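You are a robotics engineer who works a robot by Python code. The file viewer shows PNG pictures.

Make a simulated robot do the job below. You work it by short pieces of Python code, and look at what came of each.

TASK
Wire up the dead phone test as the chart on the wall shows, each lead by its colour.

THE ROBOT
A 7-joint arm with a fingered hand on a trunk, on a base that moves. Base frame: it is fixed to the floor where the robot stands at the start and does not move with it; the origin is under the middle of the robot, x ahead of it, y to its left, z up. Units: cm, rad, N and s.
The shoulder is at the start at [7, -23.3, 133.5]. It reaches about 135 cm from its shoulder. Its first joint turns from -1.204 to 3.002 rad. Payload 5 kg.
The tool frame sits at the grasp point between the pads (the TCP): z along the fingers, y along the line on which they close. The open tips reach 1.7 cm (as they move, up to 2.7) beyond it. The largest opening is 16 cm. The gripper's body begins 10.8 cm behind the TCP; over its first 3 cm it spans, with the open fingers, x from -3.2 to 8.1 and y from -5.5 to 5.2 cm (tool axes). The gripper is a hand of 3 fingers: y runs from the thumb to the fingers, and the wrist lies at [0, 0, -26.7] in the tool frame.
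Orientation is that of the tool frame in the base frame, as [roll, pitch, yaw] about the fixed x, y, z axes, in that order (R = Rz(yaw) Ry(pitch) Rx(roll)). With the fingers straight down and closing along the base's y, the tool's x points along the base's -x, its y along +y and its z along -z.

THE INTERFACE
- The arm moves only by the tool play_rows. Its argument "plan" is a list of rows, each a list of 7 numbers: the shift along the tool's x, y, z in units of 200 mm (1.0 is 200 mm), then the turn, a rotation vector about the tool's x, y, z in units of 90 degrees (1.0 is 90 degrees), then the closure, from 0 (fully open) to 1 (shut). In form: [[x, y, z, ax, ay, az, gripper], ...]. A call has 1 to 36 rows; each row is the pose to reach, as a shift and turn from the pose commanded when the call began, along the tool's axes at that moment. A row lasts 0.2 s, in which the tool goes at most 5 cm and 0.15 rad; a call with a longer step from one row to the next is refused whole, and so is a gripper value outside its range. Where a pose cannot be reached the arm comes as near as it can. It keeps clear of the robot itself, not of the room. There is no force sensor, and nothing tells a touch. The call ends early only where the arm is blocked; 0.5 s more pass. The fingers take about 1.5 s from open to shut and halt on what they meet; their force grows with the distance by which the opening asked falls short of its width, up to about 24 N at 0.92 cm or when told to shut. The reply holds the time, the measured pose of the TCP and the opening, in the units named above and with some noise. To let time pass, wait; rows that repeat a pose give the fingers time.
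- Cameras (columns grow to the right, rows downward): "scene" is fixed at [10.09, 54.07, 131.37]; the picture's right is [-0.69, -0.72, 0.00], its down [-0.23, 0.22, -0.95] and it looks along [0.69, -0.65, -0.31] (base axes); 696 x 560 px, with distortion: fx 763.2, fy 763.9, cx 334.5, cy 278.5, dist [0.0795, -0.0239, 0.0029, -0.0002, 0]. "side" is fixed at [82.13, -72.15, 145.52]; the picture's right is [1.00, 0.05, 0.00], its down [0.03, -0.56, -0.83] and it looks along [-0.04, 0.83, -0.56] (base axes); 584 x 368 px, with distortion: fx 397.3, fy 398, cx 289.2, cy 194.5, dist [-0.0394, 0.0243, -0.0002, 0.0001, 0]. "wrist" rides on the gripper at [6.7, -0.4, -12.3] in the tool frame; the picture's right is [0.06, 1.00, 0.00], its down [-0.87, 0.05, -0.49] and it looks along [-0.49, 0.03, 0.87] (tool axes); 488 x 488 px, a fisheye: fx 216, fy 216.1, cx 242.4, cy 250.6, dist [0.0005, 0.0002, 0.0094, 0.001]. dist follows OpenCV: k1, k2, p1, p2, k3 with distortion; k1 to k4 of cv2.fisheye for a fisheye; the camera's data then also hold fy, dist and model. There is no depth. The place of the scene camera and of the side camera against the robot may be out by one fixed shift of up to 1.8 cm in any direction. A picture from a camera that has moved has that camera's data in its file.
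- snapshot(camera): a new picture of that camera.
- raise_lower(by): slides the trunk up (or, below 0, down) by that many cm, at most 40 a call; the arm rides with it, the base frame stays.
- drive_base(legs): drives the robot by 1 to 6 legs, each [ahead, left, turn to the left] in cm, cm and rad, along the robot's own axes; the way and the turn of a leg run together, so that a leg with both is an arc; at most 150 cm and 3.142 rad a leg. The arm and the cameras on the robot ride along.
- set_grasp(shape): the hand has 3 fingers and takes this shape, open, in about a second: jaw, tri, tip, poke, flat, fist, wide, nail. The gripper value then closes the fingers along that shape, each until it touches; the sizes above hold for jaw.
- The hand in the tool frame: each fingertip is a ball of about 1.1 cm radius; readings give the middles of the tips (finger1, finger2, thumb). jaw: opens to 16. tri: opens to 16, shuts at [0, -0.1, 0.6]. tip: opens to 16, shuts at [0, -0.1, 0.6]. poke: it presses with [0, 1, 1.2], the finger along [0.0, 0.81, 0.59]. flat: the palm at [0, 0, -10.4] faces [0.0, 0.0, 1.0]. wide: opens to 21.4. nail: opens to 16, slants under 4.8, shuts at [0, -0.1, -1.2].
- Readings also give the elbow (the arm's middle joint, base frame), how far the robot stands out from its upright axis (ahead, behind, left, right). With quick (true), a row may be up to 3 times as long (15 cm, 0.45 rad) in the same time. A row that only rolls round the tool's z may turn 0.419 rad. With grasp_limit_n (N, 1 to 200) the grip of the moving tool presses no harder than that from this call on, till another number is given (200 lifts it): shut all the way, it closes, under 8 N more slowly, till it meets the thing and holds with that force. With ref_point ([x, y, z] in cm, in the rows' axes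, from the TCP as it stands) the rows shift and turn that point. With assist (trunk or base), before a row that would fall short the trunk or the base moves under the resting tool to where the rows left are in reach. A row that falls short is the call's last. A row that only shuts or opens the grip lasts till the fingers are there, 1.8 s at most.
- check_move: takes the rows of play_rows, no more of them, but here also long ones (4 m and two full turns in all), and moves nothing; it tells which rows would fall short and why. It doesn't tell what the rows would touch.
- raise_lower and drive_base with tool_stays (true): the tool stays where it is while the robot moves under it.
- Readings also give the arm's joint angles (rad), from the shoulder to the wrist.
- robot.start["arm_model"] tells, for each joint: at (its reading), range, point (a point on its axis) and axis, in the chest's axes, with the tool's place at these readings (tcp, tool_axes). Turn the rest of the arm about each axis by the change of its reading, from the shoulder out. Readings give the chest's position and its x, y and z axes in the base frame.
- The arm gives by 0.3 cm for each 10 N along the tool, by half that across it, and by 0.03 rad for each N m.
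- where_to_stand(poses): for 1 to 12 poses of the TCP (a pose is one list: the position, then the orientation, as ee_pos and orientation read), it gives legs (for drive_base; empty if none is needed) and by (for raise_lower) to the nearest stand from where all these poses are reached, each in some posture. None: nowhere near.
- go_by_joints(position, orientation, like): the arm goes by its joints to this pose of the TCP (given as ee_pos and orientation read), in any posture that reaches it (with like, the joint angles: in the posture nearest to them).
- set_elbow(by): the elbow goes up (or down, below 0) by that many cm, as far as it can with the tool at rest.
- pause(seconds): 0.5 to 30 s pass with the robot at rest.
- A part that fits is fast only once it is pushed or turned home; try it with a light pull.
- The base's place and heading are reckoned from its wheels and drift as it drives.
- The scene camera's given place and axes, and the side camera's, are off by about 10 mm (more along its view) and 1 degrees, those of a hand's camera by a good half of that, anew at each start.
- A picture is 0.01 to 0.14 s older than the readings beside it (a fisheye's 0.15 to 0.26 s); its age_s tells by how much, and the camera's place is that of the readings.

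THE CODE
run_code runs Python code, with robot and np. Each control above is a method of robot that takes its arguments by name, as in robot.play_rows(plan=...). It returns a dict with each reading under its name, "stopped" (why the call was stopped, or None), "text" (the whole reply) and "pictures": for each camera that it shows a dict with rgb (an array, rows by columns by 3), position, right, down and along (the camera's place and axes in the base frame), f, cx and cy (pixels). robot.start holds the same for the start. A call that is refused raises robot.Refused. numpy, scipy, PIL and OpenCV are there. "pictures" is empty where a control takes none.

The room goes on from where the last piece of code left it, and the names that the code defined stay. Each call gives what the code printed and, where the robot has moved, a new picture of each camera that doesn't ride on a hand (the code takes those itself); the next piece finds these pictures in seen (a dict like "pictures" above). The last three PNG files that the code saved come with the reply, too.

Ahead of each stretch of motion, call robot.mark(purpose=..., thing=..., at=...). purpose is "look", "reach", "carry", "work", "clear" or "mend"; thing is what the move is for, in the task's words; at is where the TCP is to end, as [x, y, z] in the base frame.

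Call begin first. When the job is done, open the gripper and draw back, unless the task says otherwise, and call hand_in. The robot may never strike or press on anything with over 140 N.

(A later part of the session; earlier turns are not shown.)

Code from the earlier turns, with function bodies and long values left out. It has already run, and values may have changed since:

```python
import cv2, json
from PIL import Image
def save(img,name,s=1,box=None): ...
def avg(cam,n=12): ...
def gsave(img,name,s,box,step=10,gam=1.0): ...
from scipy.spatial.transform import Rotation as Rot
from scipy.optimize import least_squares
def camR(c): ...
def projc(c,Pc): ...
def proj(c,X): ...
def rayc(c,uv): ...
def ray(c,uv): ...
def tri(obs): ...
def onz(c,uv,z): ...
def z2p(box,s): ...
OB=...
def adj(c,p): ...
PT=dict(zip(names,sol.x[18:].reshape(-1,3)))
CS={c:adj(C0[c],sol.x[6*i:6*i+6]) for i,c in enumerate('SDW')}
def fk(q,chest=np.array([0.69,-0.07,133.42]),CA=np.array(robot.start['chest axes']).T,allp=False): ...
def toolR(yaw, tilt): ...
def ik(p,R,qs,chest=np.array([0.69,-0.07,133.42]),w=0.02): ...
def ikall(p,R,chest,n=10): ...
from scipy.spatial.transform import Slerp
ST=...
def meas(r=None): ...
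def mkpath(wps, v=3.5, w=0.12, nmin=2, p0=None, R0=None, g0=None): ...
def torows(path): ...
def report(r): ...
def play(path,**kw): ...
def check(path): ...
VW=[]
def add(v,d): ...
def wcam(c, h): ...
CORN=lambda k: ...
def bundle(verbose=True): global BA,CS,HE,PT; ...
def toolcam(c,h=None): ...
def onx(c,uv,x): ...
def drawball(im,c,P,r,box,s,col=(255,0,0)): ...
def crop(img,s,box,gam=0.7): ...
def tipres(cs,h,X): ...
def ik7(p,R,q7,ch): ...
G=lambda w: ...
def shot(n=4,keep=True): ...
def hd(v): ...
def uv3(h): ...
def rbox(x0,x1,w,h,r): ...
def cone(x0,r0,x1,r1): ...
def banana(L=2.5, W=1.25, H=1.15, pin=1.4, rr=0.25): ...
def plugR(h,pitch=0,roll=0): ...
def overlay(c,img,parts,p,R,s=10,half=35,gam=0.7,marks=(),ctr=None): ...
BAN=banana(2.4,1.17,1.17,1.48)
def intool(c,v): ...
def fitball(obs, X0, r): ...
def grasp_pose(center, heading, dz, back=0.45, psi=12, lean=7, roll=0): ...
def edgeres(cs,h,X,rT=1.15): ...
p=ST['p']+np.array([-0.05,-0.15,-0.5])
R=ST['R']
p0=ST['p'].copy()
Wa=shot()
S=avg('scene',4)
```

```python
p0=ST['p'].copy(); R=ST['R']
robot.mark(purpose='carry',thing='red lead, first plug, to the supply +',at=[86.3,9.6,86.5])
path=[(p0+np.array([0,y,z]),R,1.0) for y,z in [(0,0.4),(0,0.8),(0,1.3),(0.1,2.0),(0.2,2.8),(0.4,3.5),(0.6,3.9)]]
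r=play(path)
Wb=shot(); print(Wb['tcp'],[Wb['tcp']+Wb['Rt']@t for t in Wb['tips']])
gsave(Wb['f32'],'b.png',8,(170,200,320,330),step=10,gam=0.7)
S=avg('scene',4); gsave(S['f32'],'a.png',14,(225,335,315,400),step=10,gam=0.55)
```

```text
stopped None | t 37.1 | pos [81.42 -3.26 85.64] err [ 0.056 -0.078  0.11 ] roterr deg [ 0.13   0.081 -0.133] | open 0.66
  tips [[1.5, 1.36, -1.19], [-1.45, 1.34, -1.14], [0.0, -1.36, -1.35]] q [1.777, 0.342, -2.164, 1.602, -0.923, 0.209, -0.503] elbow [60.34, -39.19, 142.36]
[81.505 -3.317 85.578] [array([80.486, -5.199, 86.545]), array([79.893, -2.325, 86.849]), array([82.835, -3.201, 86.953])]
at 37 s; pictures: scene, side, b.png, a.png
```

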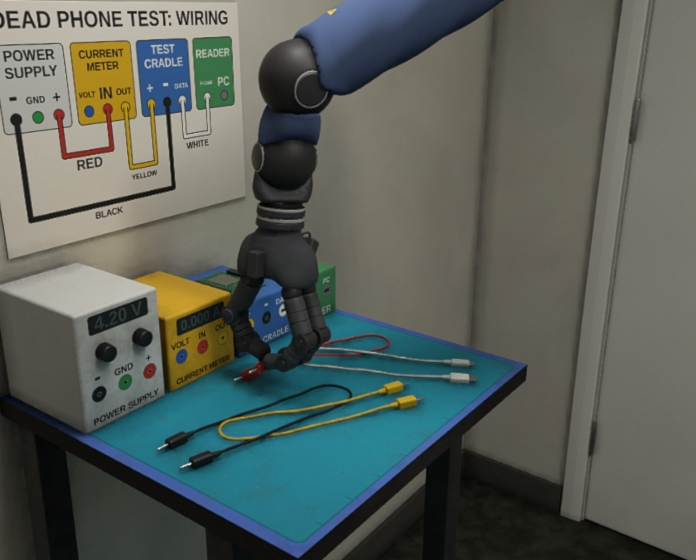

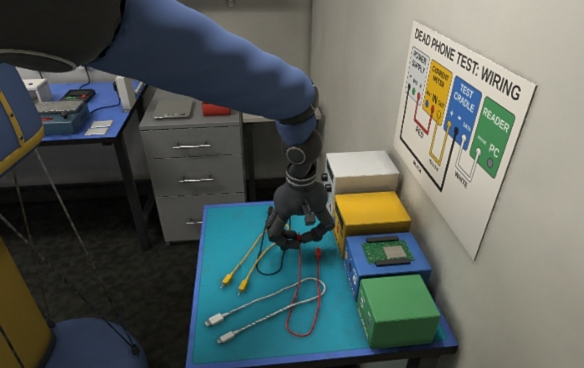

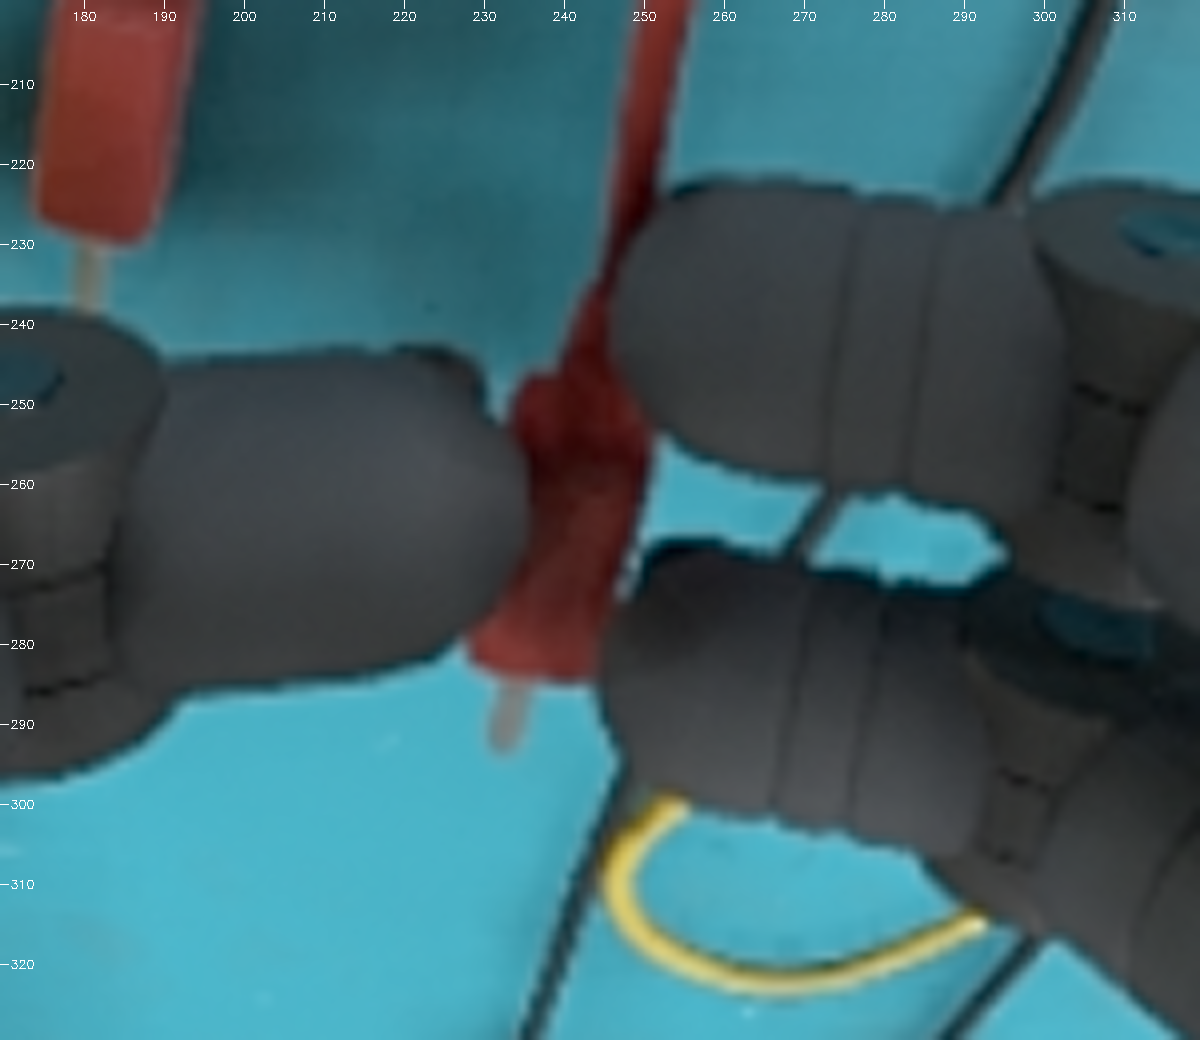

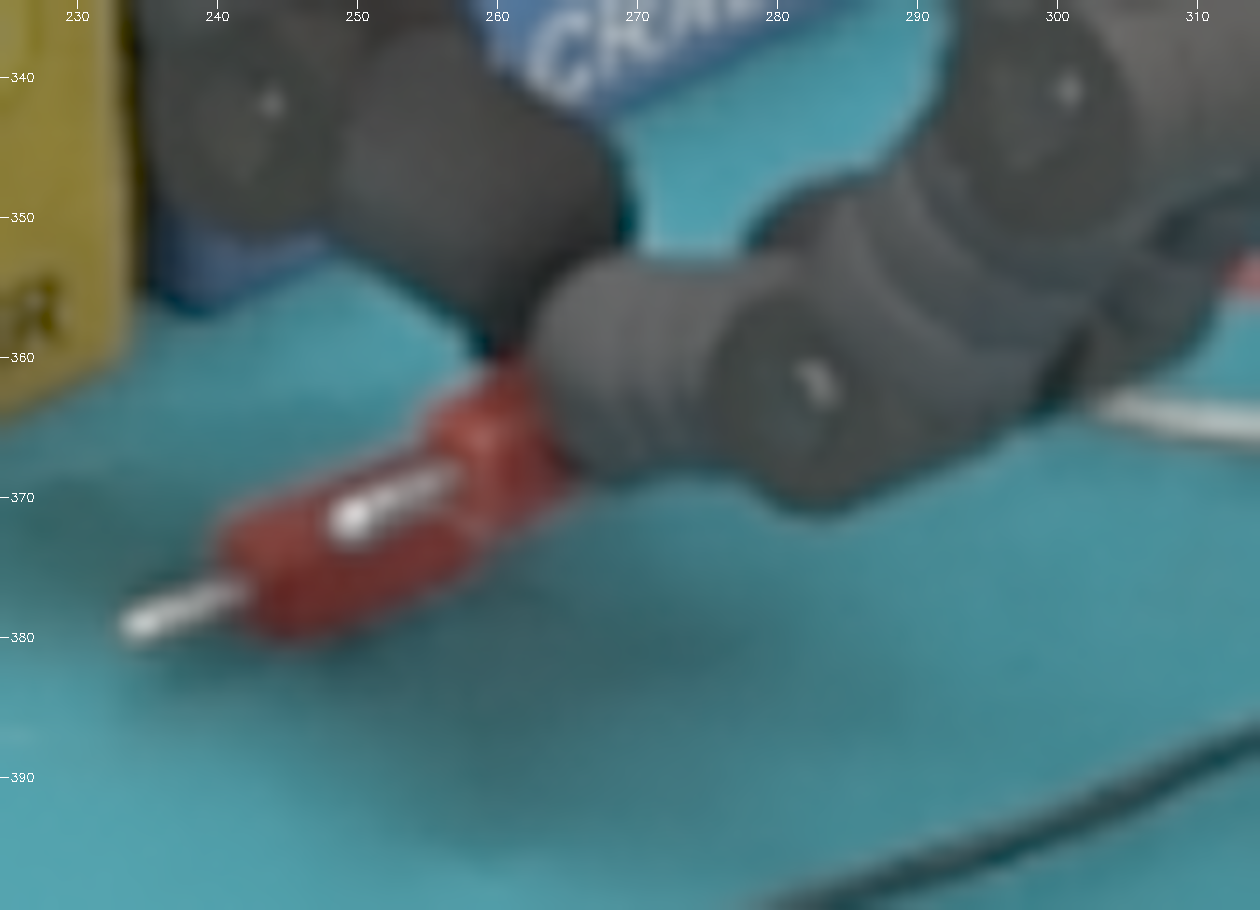

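```python
def fitplug(obs,p0,R0,tipx=2.68,wprior=(0.3,8,8,6)):
    # obs: (cam, kind, uv[, x]); kind 'pt': point on the axis at x; 'line': anywhere on the axis
    def pose(v): return p0+v[:3],R0@Rot.from_rotvec(v[3:]).as_matrix()
    def res(v):
        p,R=pose(v); r=[]
        for o in obs:
            c,kind,uv=o[:3]
            if kind=='pt': r+=list((proj(c,p+R@(np.array([o[3],0,0]) if np.isscalar(o[3]) else np.array(o[3])))[0]-uv)/0.35)
            else:
                d=ray(c,uv); n=np.cross(p-c['position'],R[:,0]); n/=np.linalg.norm(n); r.append(d@n*c['f']/0.3)
        return np.r_[r,v[:3]/max(wprior[0],1),np.degrees(v[3:])/[wprior[3],wprior[1],wprior[2]]]
    s=least_squares(res,np.zeros(6)); p,R=pose(s.x)
    e=Rot.from_matrix(R).as_euler('ZYX',degrees=True); print('plug',p,'heading %.1f pitch up %.1f roll %.1f'%(e[0],-e[1],e[2]),'res',s.fun[:-6].round(1))
    return p,R
cb=wcam(Wb,HE); wb=z2p((170,200),8); sb_=z2p((225,335),14)
obs=[(cb,'pt',wb(501,752),2.62),(cb,'line',wb(513,690)),(cb,'line',wb(597,330)),(cb,'line',wb(583,410)),(CS['S'],'pt',sb_(336,527),2.62),(CS['S'],'pt',sb_(458,466),1.2)]
pp,pR=fitplug(obs,np.array([81.3,-2.3,85.6]),plugR(92))
HP=Wb['Rt'].T@(pp-Wb['tcp']); HR=Wb['Rt'].T@pR; print(HP,HR[:,0])
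Image.fromarray(np.hstack([overlay(cb,Wb['f32'],BAN,pp,pR,10,40),overlay(CS['S'],S['f32'],BAN,pp,pR,16,25,gam=0.55)])).save('a.png')
t9=toolcam(Wb); wf=z2p((0,0),3); gsave(Wb['f32'],'b.png',3,(0,0,488,488),step=20,gam=0.7)
```

```text
plug [81.367 -2.192 85.753] heading 94.7 pitch up -1.1 roll 0.0 res [-0.  -0.6  0.8  0.9 -1.1  0.1 -0.9 -1.3  0.2]
[-1.142 -0.101 -0.036] [-0.982 -0.125  0.141]
at 37 s; pictures: a.png, b.png
```

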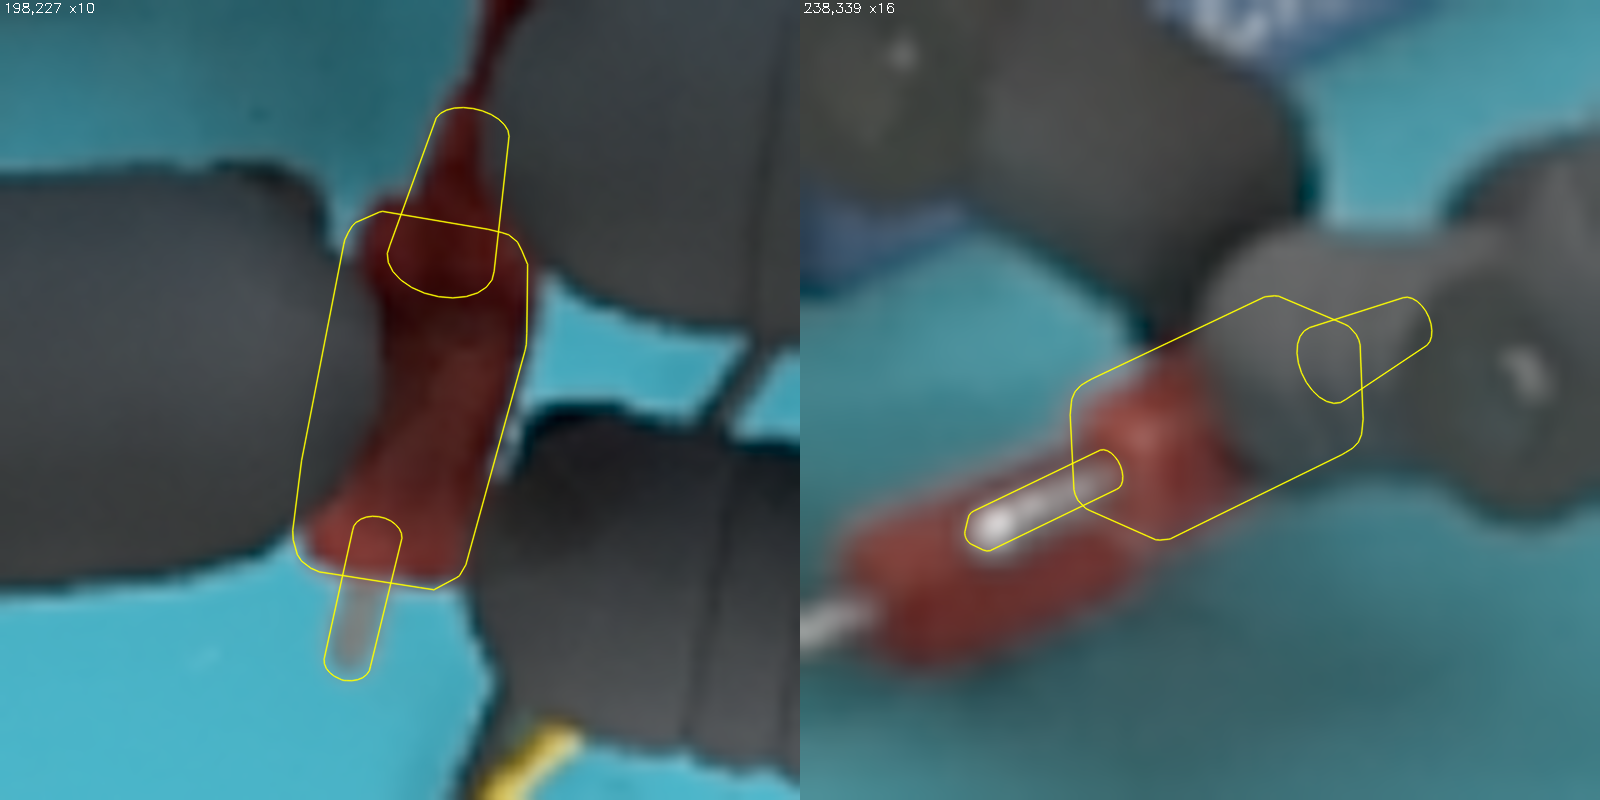

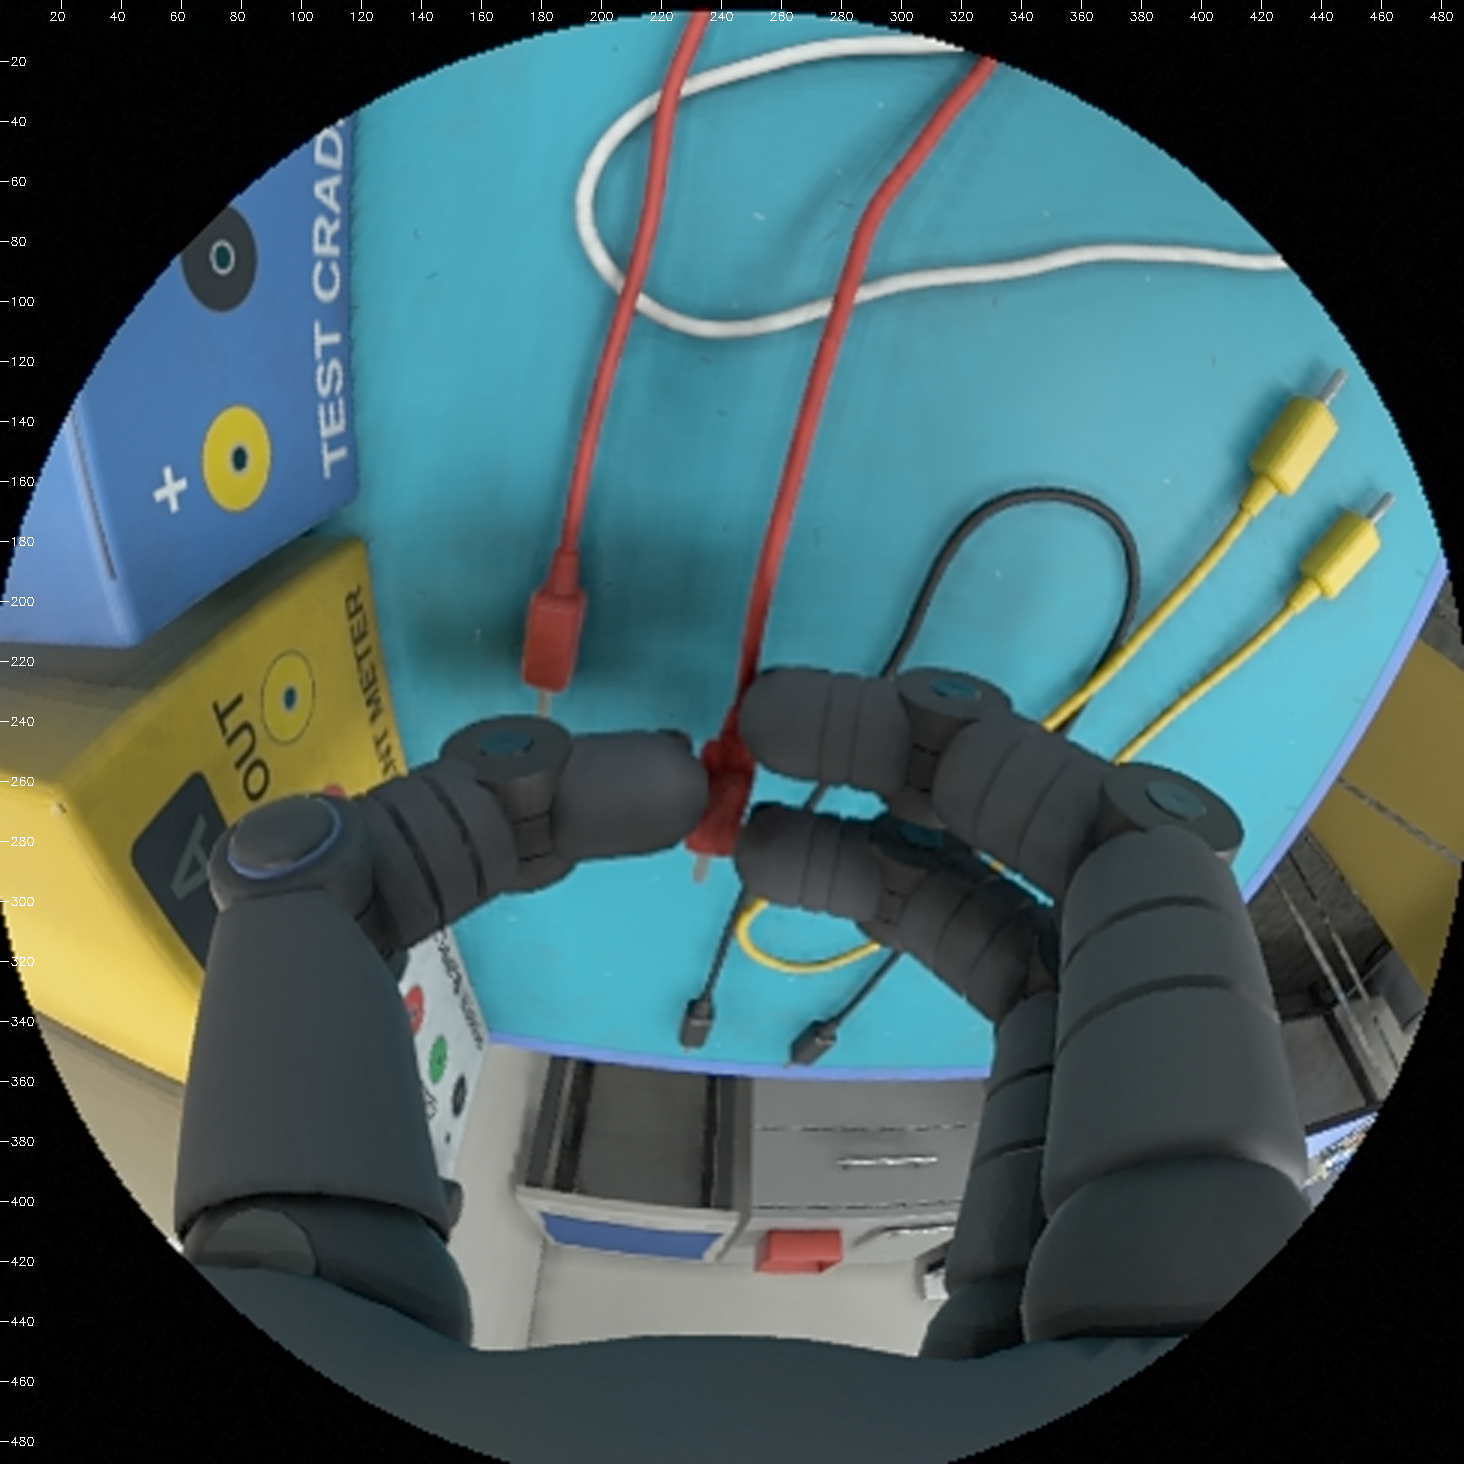

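```python
for nm,uv,x in [('T DIP',wf(503,745),1.2),('T PIP',wf(285,838),1.6),('B DIP',wf(955,688),2.6),('B PIP',wf(1175,795),2.8)]: print(nm,onx(t9,uv,x))
def caps(a,b,r0,r1,n=8):
    return [(np.array(a)+(np.array(b)-np.array(a))*t,r0+(r1-r0)*t) for t in np.linspace(0,1,n)]
def hinge(c,r,hw):
    t=np.linspace(0,2*np.pi,16,endpoint=False); return [(np.array(c)+[s*(hw-0.15),(r-0.15)*np.cos(a),(r-0.15)*np.sin(a)],0.15) for s in(-1,0,1) for a in t]
def handmodel(yf=1.35,yt=-1.38,open_=0):
    H={}
    for nm,x in(('B',1.5),('F',-1.5)):
        tip=[x,yf+open_,-1.15]; dip=[x,3.85+open_*.85,-1.9]; pip=[x,6.0+open_*.5,-5.6]; base=[x,4.0,-11.6]
        H[nm+'dist']=caps(tip,dip,1.1,1.1); H[nm+'mid']=caps(dip,pip,1.15,1.25)+hinge(dip,1.1,1.15); H[nm+'prox']=caps(pip,base,1.3,1.4)+hinge(pip,1.25,1.3)
    tip=[0,yt-open_,-1.37]; dip=[0,-4.1-open_*.85,-1.85]; pip=[0,-6.4-open_*.5,-5.6]; base=[0,-4.1,-11.6]
    H['Tdist']=caps(tip,dip,1.15,1.15); H['Tmid']=caps(dip,pip,1.2,1.3)+hinge(dip,1.15,1.25); H['Tprox']=caps(pip,base,1.35,1.55)+hinge(pip,1.4,1.6)
    H['palm']=[(np.array([x,y,z]),2.0) for x in(-1.4,1.4) for y in(-3.6,-1.2,1.2,3.4) for z in(-12.6,-15.5)]+[(np.array([-4.8,0,z]),1.3) for z in(-14.5,-17)]+[(np.array([7,-0.4,-12.3]),1.7)]
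    return {k:(np.array([a for a,b in v]),np.array([b for a,b in v])) for k,v in H.items()}
# panel frame
soc=['ps-','psG','ps+','cmV','cmI','cmO','cr+','cr-','crD','rdP','rdC']
def panelfit():
    global PH,PN,PL
    A=np.array([PT[k] for k in soc]); k=np.polyfit(A[:,1],A[:,0],1); PH=np.degrees(np.arctan(-k[0])); PN=uv3(PH); PL=uv3(PH+90); return A[:,0]-np.polyval(k,A[:,1])
print(panelfit(),PH)
def sdbox(P,lo,hi):
    d=np.maximum(lo-P,P-hi); return np.linalg.norm(np.maximum(d,0),axis=1)+np.minimum(d.max(1),0)
def clearance(p,R,plugs=(),H=None,top=3):
    H=H or handmodel(); O=PT['ps+']; F=np.array([PN,PL,[0,0,1]]); L=lambda k:F@(PT[k]-O); out=[]
    boxes={'ps':([0,L('psTFR')[1],-5],[16,L('psTFL')[1],L('psTFL')[2]]),'cm':([0,L('cmTFR')[1],-5],[15,L('cmTFL')[1],L('cmTFR')[2]]),'cr':([0,L('crTFR')[1],-5],[13,L('crTFL')[1],L('crTFL')[2]]),'rd':([0,L('rdTFR')[1],-5],[12,L('rdTFL')[1],L('rdTFL')[2]]),'table':([-60,-60,-20],[30,12,82.0-O[2]])}
    for k in plugs:
        c=L(k); w,hh={'crD':(0.58,0.35),'rdP':(0.8,0.42)}.get(k,(0.6,0.6)); boxes['plug '+k]=(c+[-2.45,-w,-hh],c+[0,w,hh]); boxes['relief '+k]=(c+[-4.5,-.28,-.3],c+[0,.28,.28])
    for nm,(Q,r) in H.items():
        P=(Q@R.T+p-O)@F.T
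        for b,(lo,hi) in boxes.items(): out.append((round(float((sdbox(P,np.array(lo),np.array(hi))-r).min()),2),nm,b))
        for k in('knL','knR'):
            c=L(k); d=np.c_[-1.2-P[:,0],np.hypot(P[:,1]-c[1],P[:,2]-c[2])-1.1]; out.append((round(float((np.linalg.norm(np.maximum(d,0),axis=1)+np.minimum(d.max(1),0)-r).min()),2),nm,k))
    return sorted(out)[:top]
def inspose(sock,depth_gap,roll,tilt=0,yaw=0,front=1.2,HP_=None,HR_=None):
    # tool pose with the plug's front face depth_gap before the socket
    HP_=HP if HP_ is None else HP_; HR_=HR if HR_ is None else HR_
    Rp=plugR(PH+yaw,tilt,roll); R=Rp@HR_.T; c=np.array(sock)-Rp[:,0]*(depth_gap+front); return c-R@HP_,R
for roll in (-30,-15,0,10,15,20,25,30):
    print(roll,clearance(*inspose(PT['ps+'],0,roll),top=4))
```

```text
T DIP [ 1.2   -3.897 -2.08 ]
T PIP [ 1.6   -6.115 -5.64 ]
B DIP [ 2.6    3.822 -1.789]
B PIP [ 2.8    6.111 -5.313]
[ 0.024  0.006 -0.022 -0.031  0.029 -0.033 -0.008  0.008  0.03   0.027 -0.032] 8.914481222913974
-30 [(0.09, 'Fdist', 'ps'), (0.29, 'Fmid', 'ps'), (0.62, 'Fprox', 'knL'), (0.66, 'Tmid', 'cm')]
-15 [(-0.15, 'Fprox', 'knL'), (0.09, 'Fdist', 'ps'), (0.15, 'Fmid', 'knL'), (0.29, 'Fmid', 'ps')]
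0 [(-0.29, 'Fprox', 'knL'), (-0.25, 'Fmid', 'knL'), (0.09, 'Fdist', 'ps'), (0.29, 'Fmid', 'ps')]
10 [(-0.24, 'Fprox', 'knL'), (-0.1, 'Fmid', 'knL'), (0.09, 'Fdist', 'ps'), (0.29, 'Fmid', 'ps')]
15 [(0.09, 'Fdist', 'ps'), (0.17, 'Fprox', 'knL'), (0.24, 'Fmid', 'knL'), (0.29, 'Fmid', 'ps')]
20 [(0.09, 'Fdist', 'ps'), (0.22, 'Fmid', 'knR'), (0.29, 'Fmid', 'ps'), (0.51, 'Tprox', 'cm')]
25 [(-0.16, 'Fmid', 'knR'), (0.09, 'Fdist', 'ps'), (0.29, 'Fmid', 'ps'), (0.33, 'Fdist', 'knR')]
30 [(-0.46, 'Fmid', 'knR'), (-0.03, 'Fdist', 'knR'), (0.09, 'Fdist', 'ps'), (0.29, 'Fmid', 'ps')]
at 37 s; pictures: none, as the robot has not moved
```

```python
p,R=inspose(PT['ps+'],2.3,18); print(p)
Rm=Slerp([0,1],Rot.from_matrix([ST['R'],R]))(0.55).as_matrix()
path=mkpath([([81.3,4.5,86.8],Rm,1.0),(p-0.8*PN,R,1.0),(p,R,1.0)],v=2.2,w=0.11)
print(len(path),min(clearance(a,b,top=1)[0] for a,b,g in path)); check(path)
robot.mark(purpose='carry',thing='red lead, first plug, to the supply +',at=[float(x) for x in p])
r=play(path)
```

```text
[84.509  9.133 86.118]
17 (1.36, 'Tprox', 'cm')
every row is in reach
fingertips at the last pose, as now bent (base frame): [[82.6, 9.6, 87.5], [85.4, 10.3, 88.0], [84.7, 7.4, 87.2]]
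stopped None | t 41.0 | pos [84.55  9.24 86.26] err [0.041 0.107 0.142] roterr deg [ 0.107 -0.166 -0.125] | open 0.35
  tips [[1.54, 0.98, -1.28], [-1.56, 1.28, -1.13], [0.01, -1.32, -1.34]] q [1.552, 0.335, -1.819, 1.515, -0.981, 0.023, 0.927] elbow [61.27, -38.34, 131.43]
at 41 s; pictures: scene, side
```

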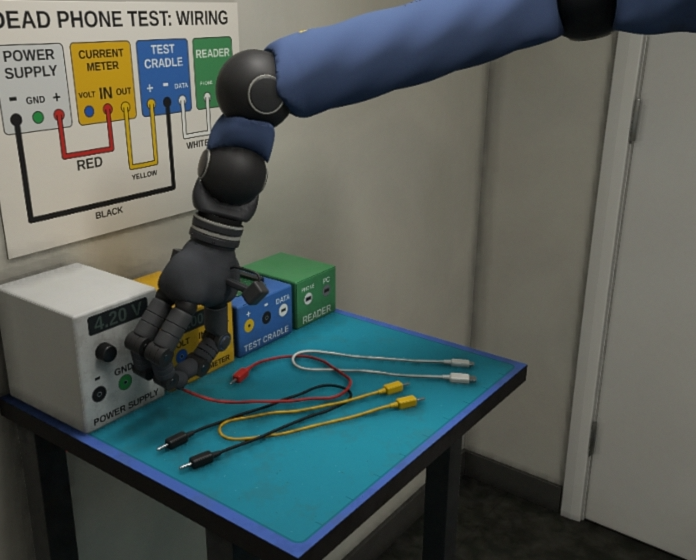

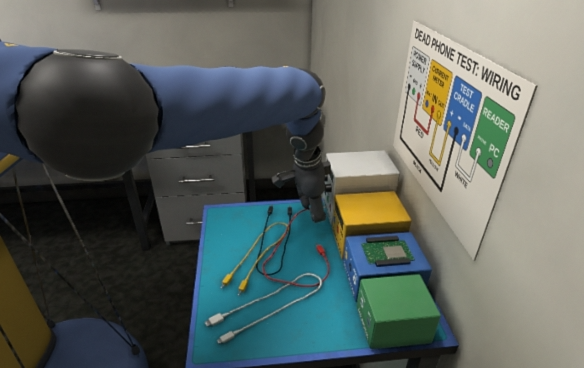

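```python
def look(parts,sock,half=30,name='a.png',keep=True):
    global Wn,Sn,cn,pp,pR,BW,BS
    Wn=shot(keep=keep); Sn=avg('scene',4); cn=wcam(Wn,HE); pp=Wn['tcp']+Wn['Rt']@HP; pR=Wn['Rt']@HR
    ctr=(pp+np.array(sock))/2
    def bx(c,h_):
        u=proj(c,ctr)[0]; return np.array([int(u[0]-h_),int(u[1]-h_),int(u[0]-h_)+2*h_,int(u[1]-h_)+2*h_])
    BW=bx(cn,36); BS=bx(CS['S'],24)
    raw=np.hstack([crop(Wn['f32'],12,BW,0.7),crop(Sn['f32'],18,BS,0.6)])
    Image.fromarray(raw).save(name)
    ov=np.hstack([overlay(cn,Wn['f32'],parts,pp,pR,8,36,marks=[sock],ctr=ctr),overlay(CS['S'],Sn['f32'],parts,pp,pR,12,24,gam=0.6,marks=[sock],ctr=ctr)])
    Image.fromarray(ov).save('o.png'); print('tcp',Wn['tcp'],'boxes',BW,BS)
def pw(X,Y): return np.array([BW[0]+(X+0.5)/12-0.5,BW[1]+(Y+0.5)/12-0.5])
def ps(X,Y): return np.array([BS[0]+(X-864+0.5)/18-0.5,BS[1]+(Y+0.5)/18-0.5])
look(BAN,PT['ps+']); gsave(Wn['f32'],'b.png',3,(0,0,488,488),step=20,gam=0.7)
```

```text
tcp [84.491  9.137 86.208] boxes [197 248 269 320] [134 349 182 397]
at 41 s; pictures: a.png, o.png, b.png
```

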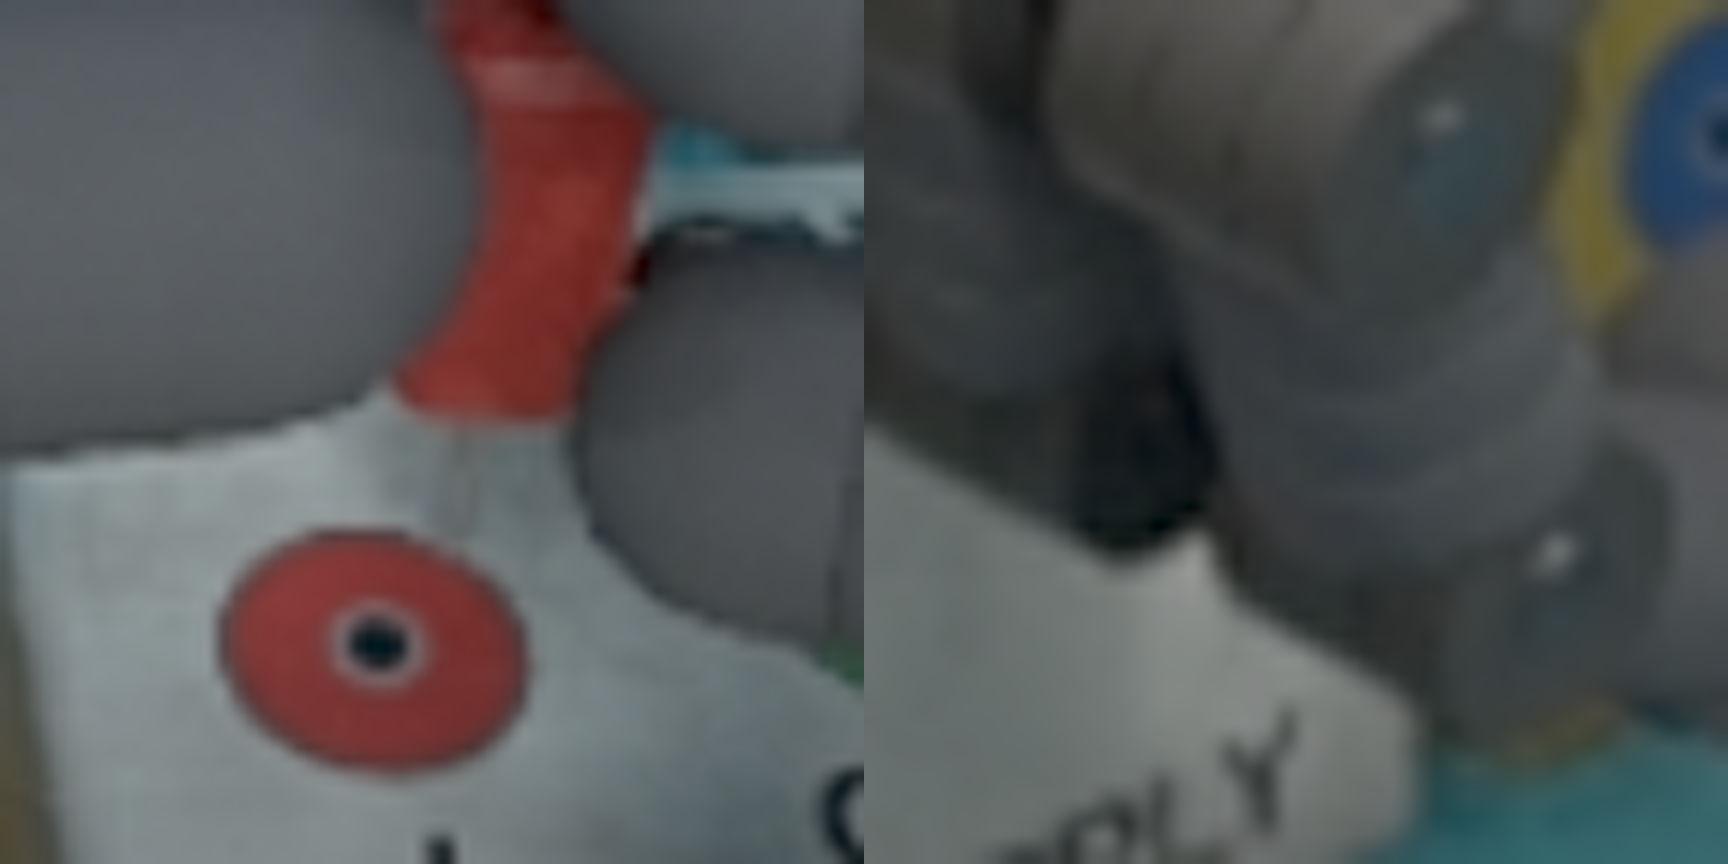

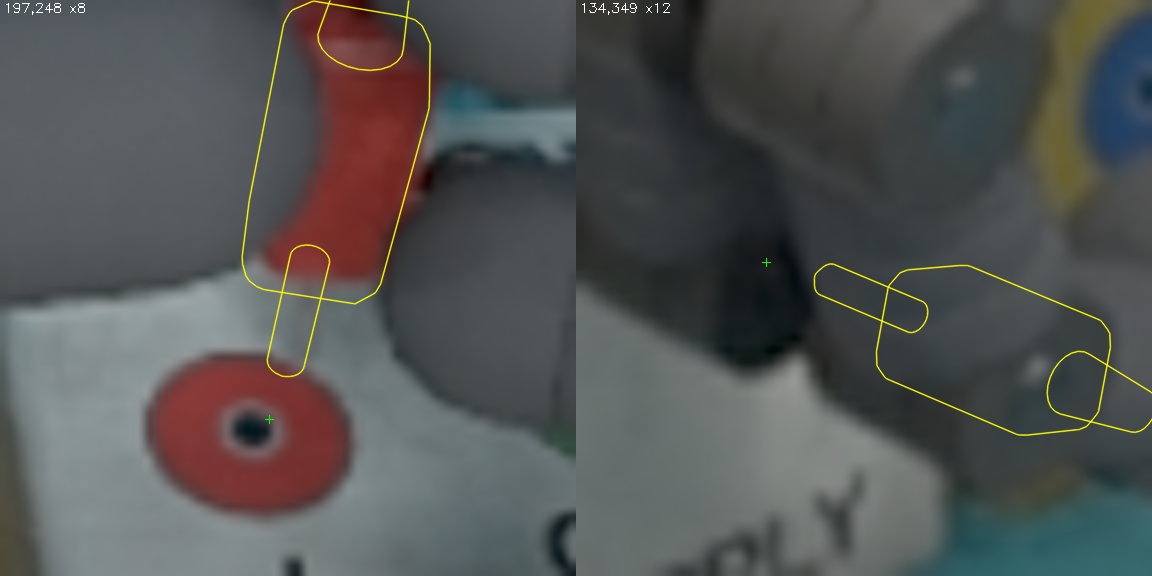

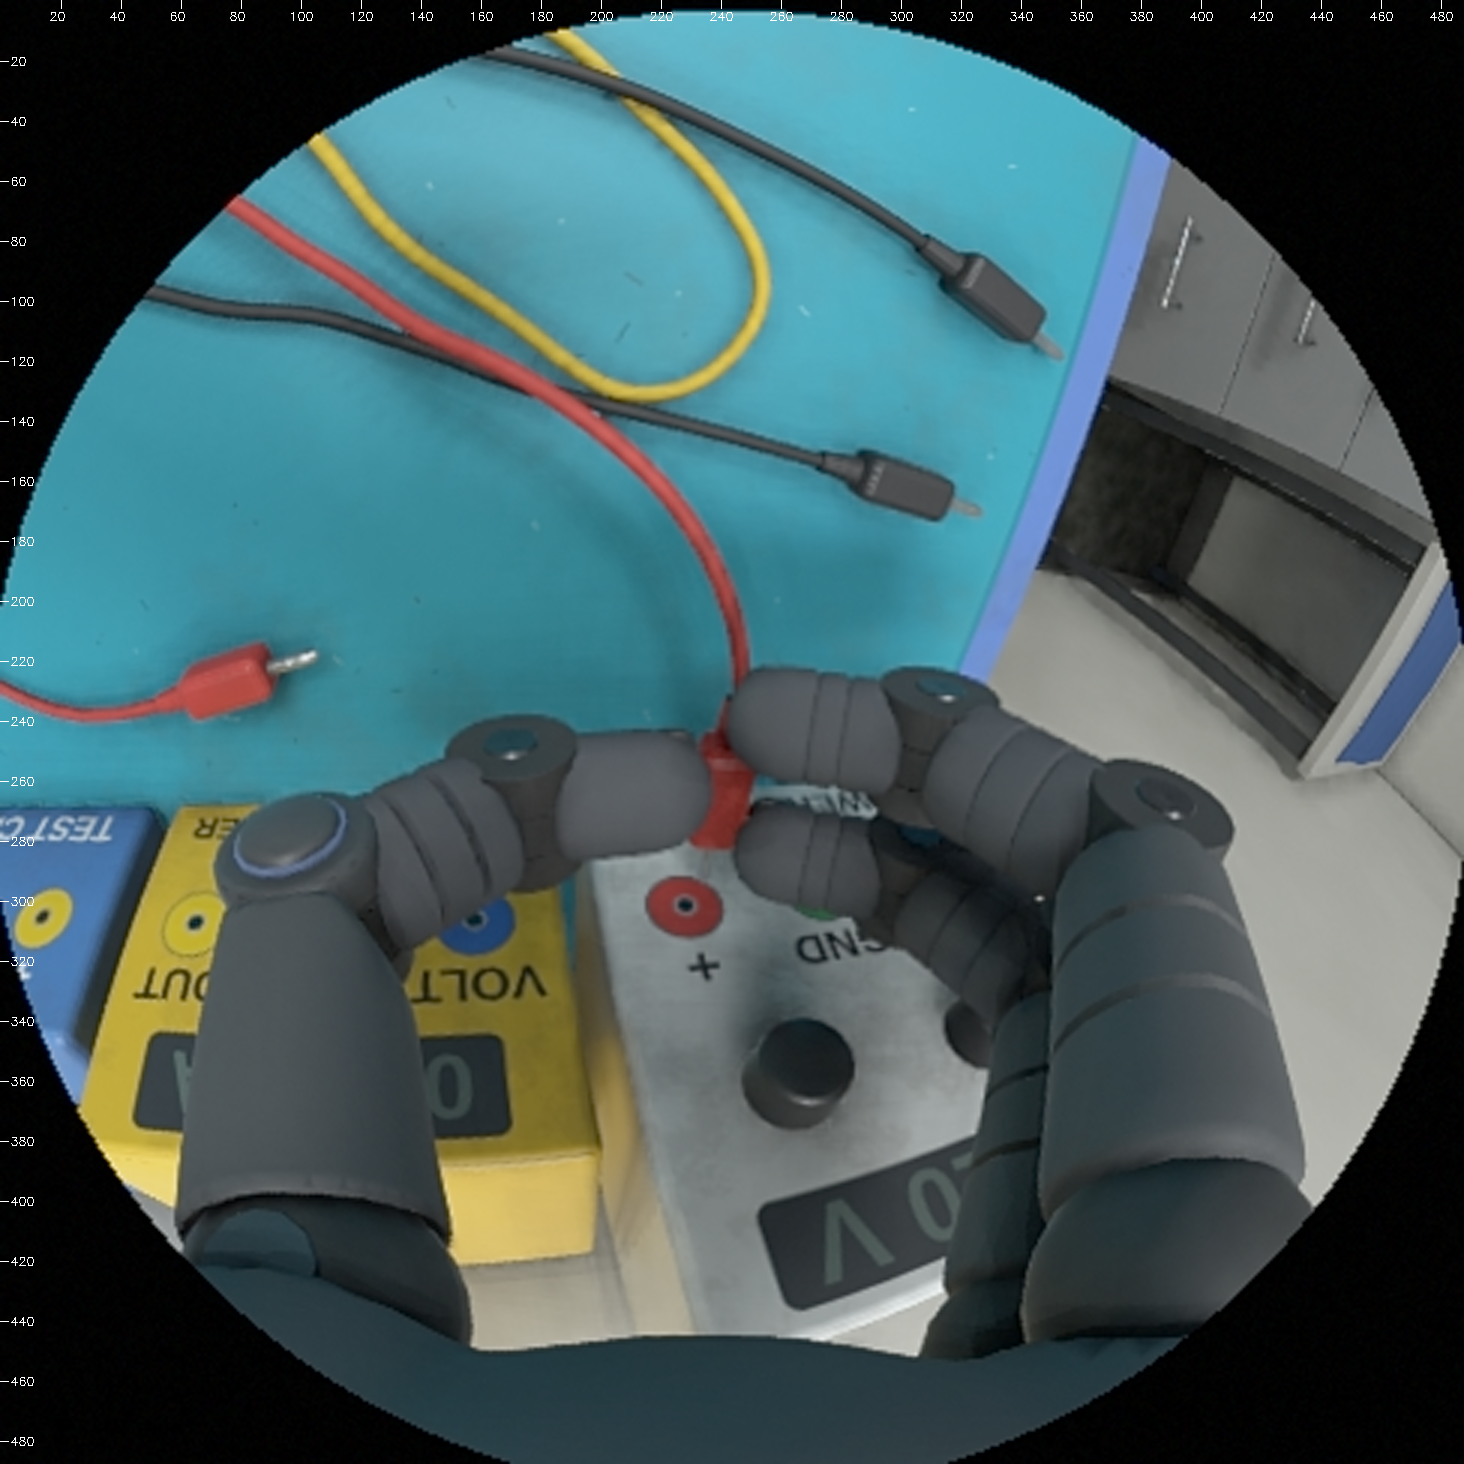

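```python
ia=len(VW)-1; ib=[i for i,c in enumerate(VW) if c is Wb][0]
def blob(c,uv,r=3.0,dark=True):
    # centre of a dark hole near uv
    g=c['f32'].mean(2); uv=np.array(uv,float)
    for it in range(4):
        x0,y0=np.round(uv).astype(int); n=int(np.ceil(r))+1; yy,xx=np.mgrid[y0-n:y0+n+1,x0-n:x0+n+1]; G_=g[yy,xx]
        m=np.clip(r+0.5-np.hypot(xx-uv[0],yy-uv[1]),0,1); thr=(G_[m>0].min()+np.percentile(G_[m>0],85))/2*1.1
        w=np.clip(thr-G_,0,None)*m; uv=np.array([(w*xx).sum(),(w*yy).sum()])/w.sum()
    return uv
o={'ps+':blob(Wn,pw(378,643),3.2),'cmV':blob(Wn,wf(476,918),2.6),'cmO':blob(Wn,wf(195,922),2.6),'cr+':blob(Wn,wf(43,916),2.4),'knR':wf(806,1063)}; print(o,pw(378,643)); add(ia,o)
o={'cr-':blob(Wb,wf(222,257),3),'cr+':blob(Wb,wf(239,458),3),'cmO':blob(Wb,wf(290,698),2.6),'y1':wf(1294,446),'y2':wf(1341,555),'y1t':wf(1343,371)}; print(o); add(ib,o)
bundle(False); print(BA.cost,HE*[1,1,1,57.3,57.3,57.3]); print(BA.x[18:18+6*7].reshape(-1,6)*[1,1,1,57.3,57.3,57.3])
for k in soc+['knL','knR','psBFL']: print(k,PT[k],max((round(float(np.abs(proj(CS[c],PT[k])[0]-uv).max()),1),str(c)) for c,uv in OB[k].items()))
print(panelfit(),PH)
Dn=avg('side',8); gsave(Dn['f32'],'a.png',20,(300,185,345,230),step=5,gam=0.7)
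box=np.array([218,228,262,308]); Image.fromarray(np.hstack([crop(Wb['f32'],16,box,0.6),crop(Wn['f32'],16,box,0.6)])).save('b.png')
```

```text
{'ps+': array([228.07 , 301.357]), 'cmV': array([157.639, 306.116]), 'cmO': array([ 64.652, 307.133]), 'cr+': array([ 13.637, 305.174]), 'knR': array([268.167, 353.833])} [228.042 301.125]
{'cr-': array([73.718, 85.299]), 'cr+': array([ 79.438, 152.429]), 'cmO': array([ 96.093, 232.017]), 'y1': array([430.833, 148.167]), 'y2': array([446.5, 184.5]), 'y1t': array([447.167, 123.167])}
84.3528624694942 [-0.055  0.106  0.948  0.124 -0.298  0.321]
[[    0.003     0.007     0.004     0.012    -0.017     0.025]
 [    0.017    -0.01     -0.062     0.033     0.068    -0.006]
 [   -0.004    -0.028     0.033     0.017    -0.022    -0.064]
 [    0.002    -0.017     0.072    -0.012     0.048     0.027]
 [   -0.005     0.01     -0.016     0.03     -0.026    -0.059]
 [   -0.006     0.06     -0.018    -0.021     0.005     0.124]
 [   54.737    15.302    81.896  3562.706 -1943.822  4694.144]]
ps- [87.997 17.077 86.353] (0.4, '1')
psG [88.544 13.4   86.355] (0.3, '1')
ps+ [89.087  9.737 86.369] (0.3, 'D')
cmV [89.875  4.6   86.352] (1.0, 'D')
cmI [90.48   0.921 86.329] (0.6, 'D')
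cmO [90.978 -2.724 86.345] (0.2, '3')
cr+ [91.768 -7.876 86.344] (0.4, 'D')
cr- [ 92.346 -11.54   86.339] (0.2, 'S')
crD [ 92.956 -15.238  86.316] (0.9, 'D')
rdP [ 93.87  -21.176  86.307] (0.3, 'D')
rdC [ 94.497 -25.657  86.335] (0.3, '1')
knL [86.916 15.814 91.486] (0.3, 'D')
knR [87.78  10.614 91.495] (0.8, 'S')
psBFL [87.898 19.189 81.944] (0.4, '1')
[ 0.02   0.004 -0.014 -0.012  0.029 -0.031 -0.029 -0.012  0.032  0.036 -0.023] 8.703729286495758
at 41 s; pictures: a.png, b.png
```

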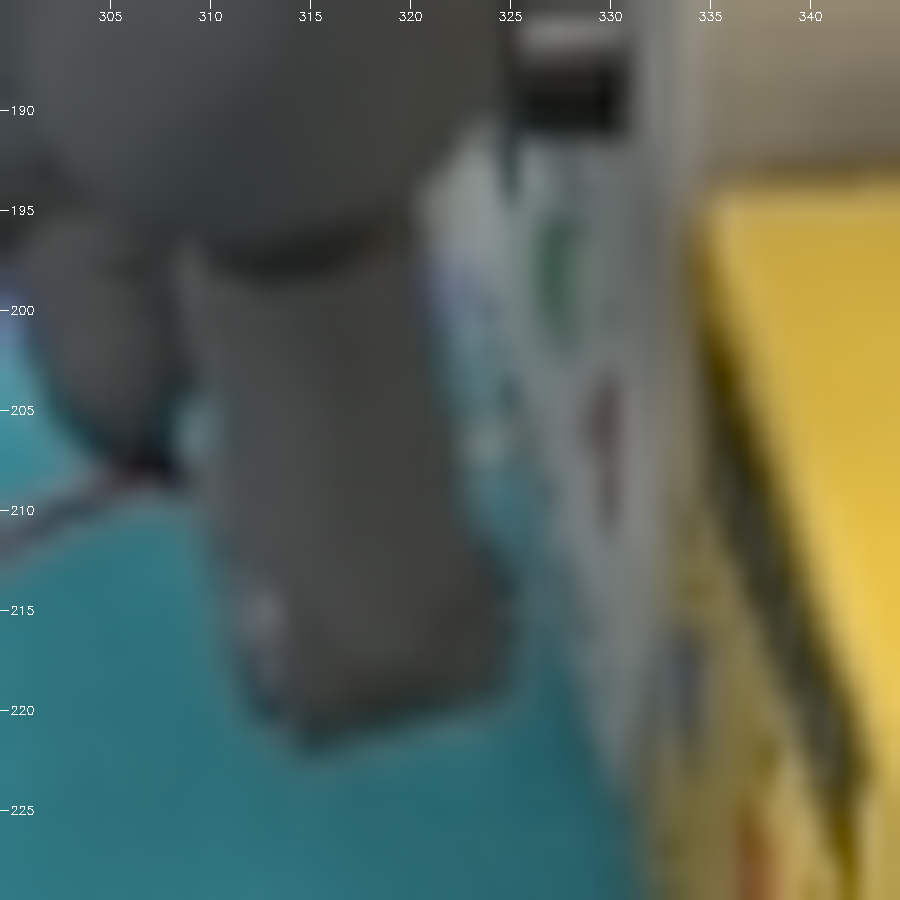

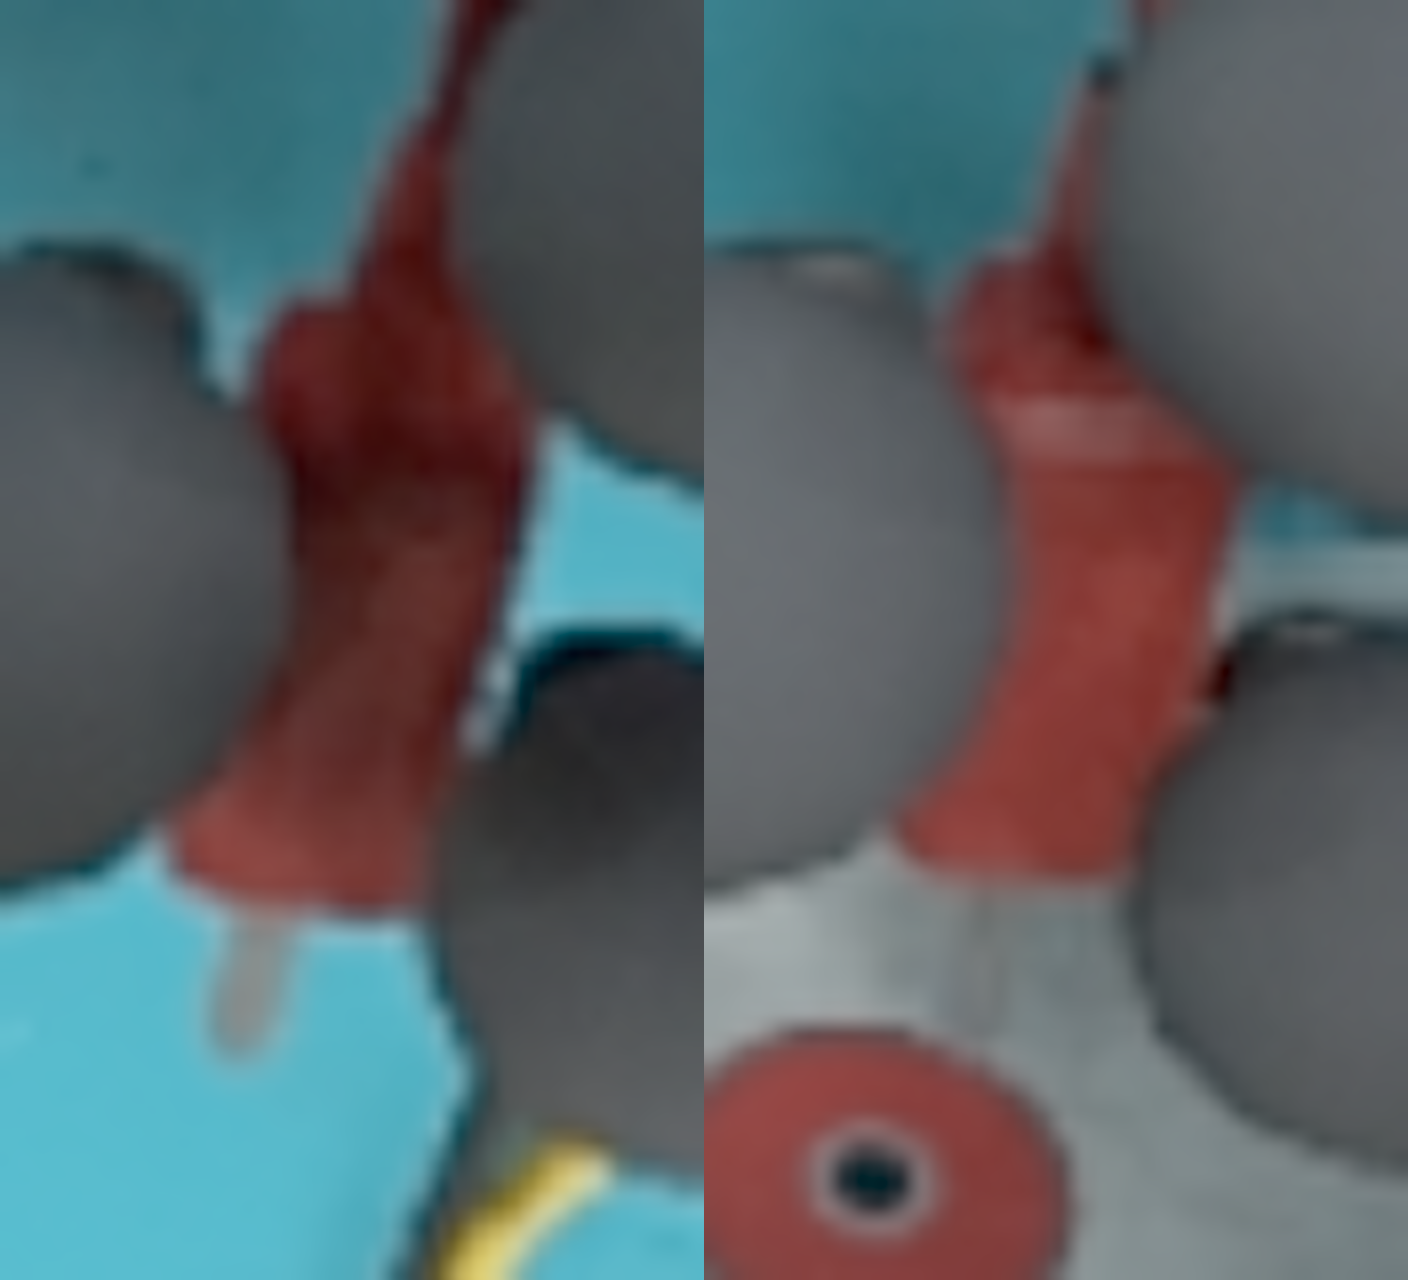

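```python
def enh(img,box,s,lo=None,hi=None):
    im=cv2.resize(img[box[1]:box[3],box[0]:box[2]].astype(np.float32),None,fx=s,fy=s,interpolation=cv2.INTER_CUBIC)
    lo=np.percentile(im,2) if lo is None else lo; hi=np.percentile(im,98) if hi is None else hi
    return (np.clip((im-lo)/(hi-lo),0,1)*255).astype(np.uint8)
W12=shot(16,keep=False); print(W12['f32'][286:294,230:240].mean(2).round(0))
box=np.array([222,278,246,306]); a=enh(W12['f32'],box,28,70,125)
cn=CS[ia]; pp=Wn['tcp']+Wn['Rt']@HP; pR=Wn['Rt']@HR
b=overlay(CS['D'],Dn['f32'],BAN,pp,pR,28,14,gam=0.7,marks=[PT['ps+']],ctr=pp+2*pR[:,0])
Image.fromarray(np.hstack([a,b])).save('a.png')
```

```text
[[87. 86. 85. 79. 72. 68. 71. 71. 70. 71.]
 [86. 85. 84. 78. 74. 73. 71. 73. 73. 73.]
 [85. 84. 83. 77. 74. 75. 70. 73. 73. 71.]
 [88. 87. 83. 77. 73. 75. 70. 76. 75. 71.]
 [97. 94. 84. 76. 72. 74. 70. 78. 79. 75.]
 [97. 97. 85. 75. 72. 73. 72. 79. 81. 79.]
 [54. 77. 81. 77. 72. 70. 76. 82. 83. 81.]
 [45. 52. 55. 65. 76. 78. 88. 88. 86. 84.]]
at 41 s; pictures: a.png
```

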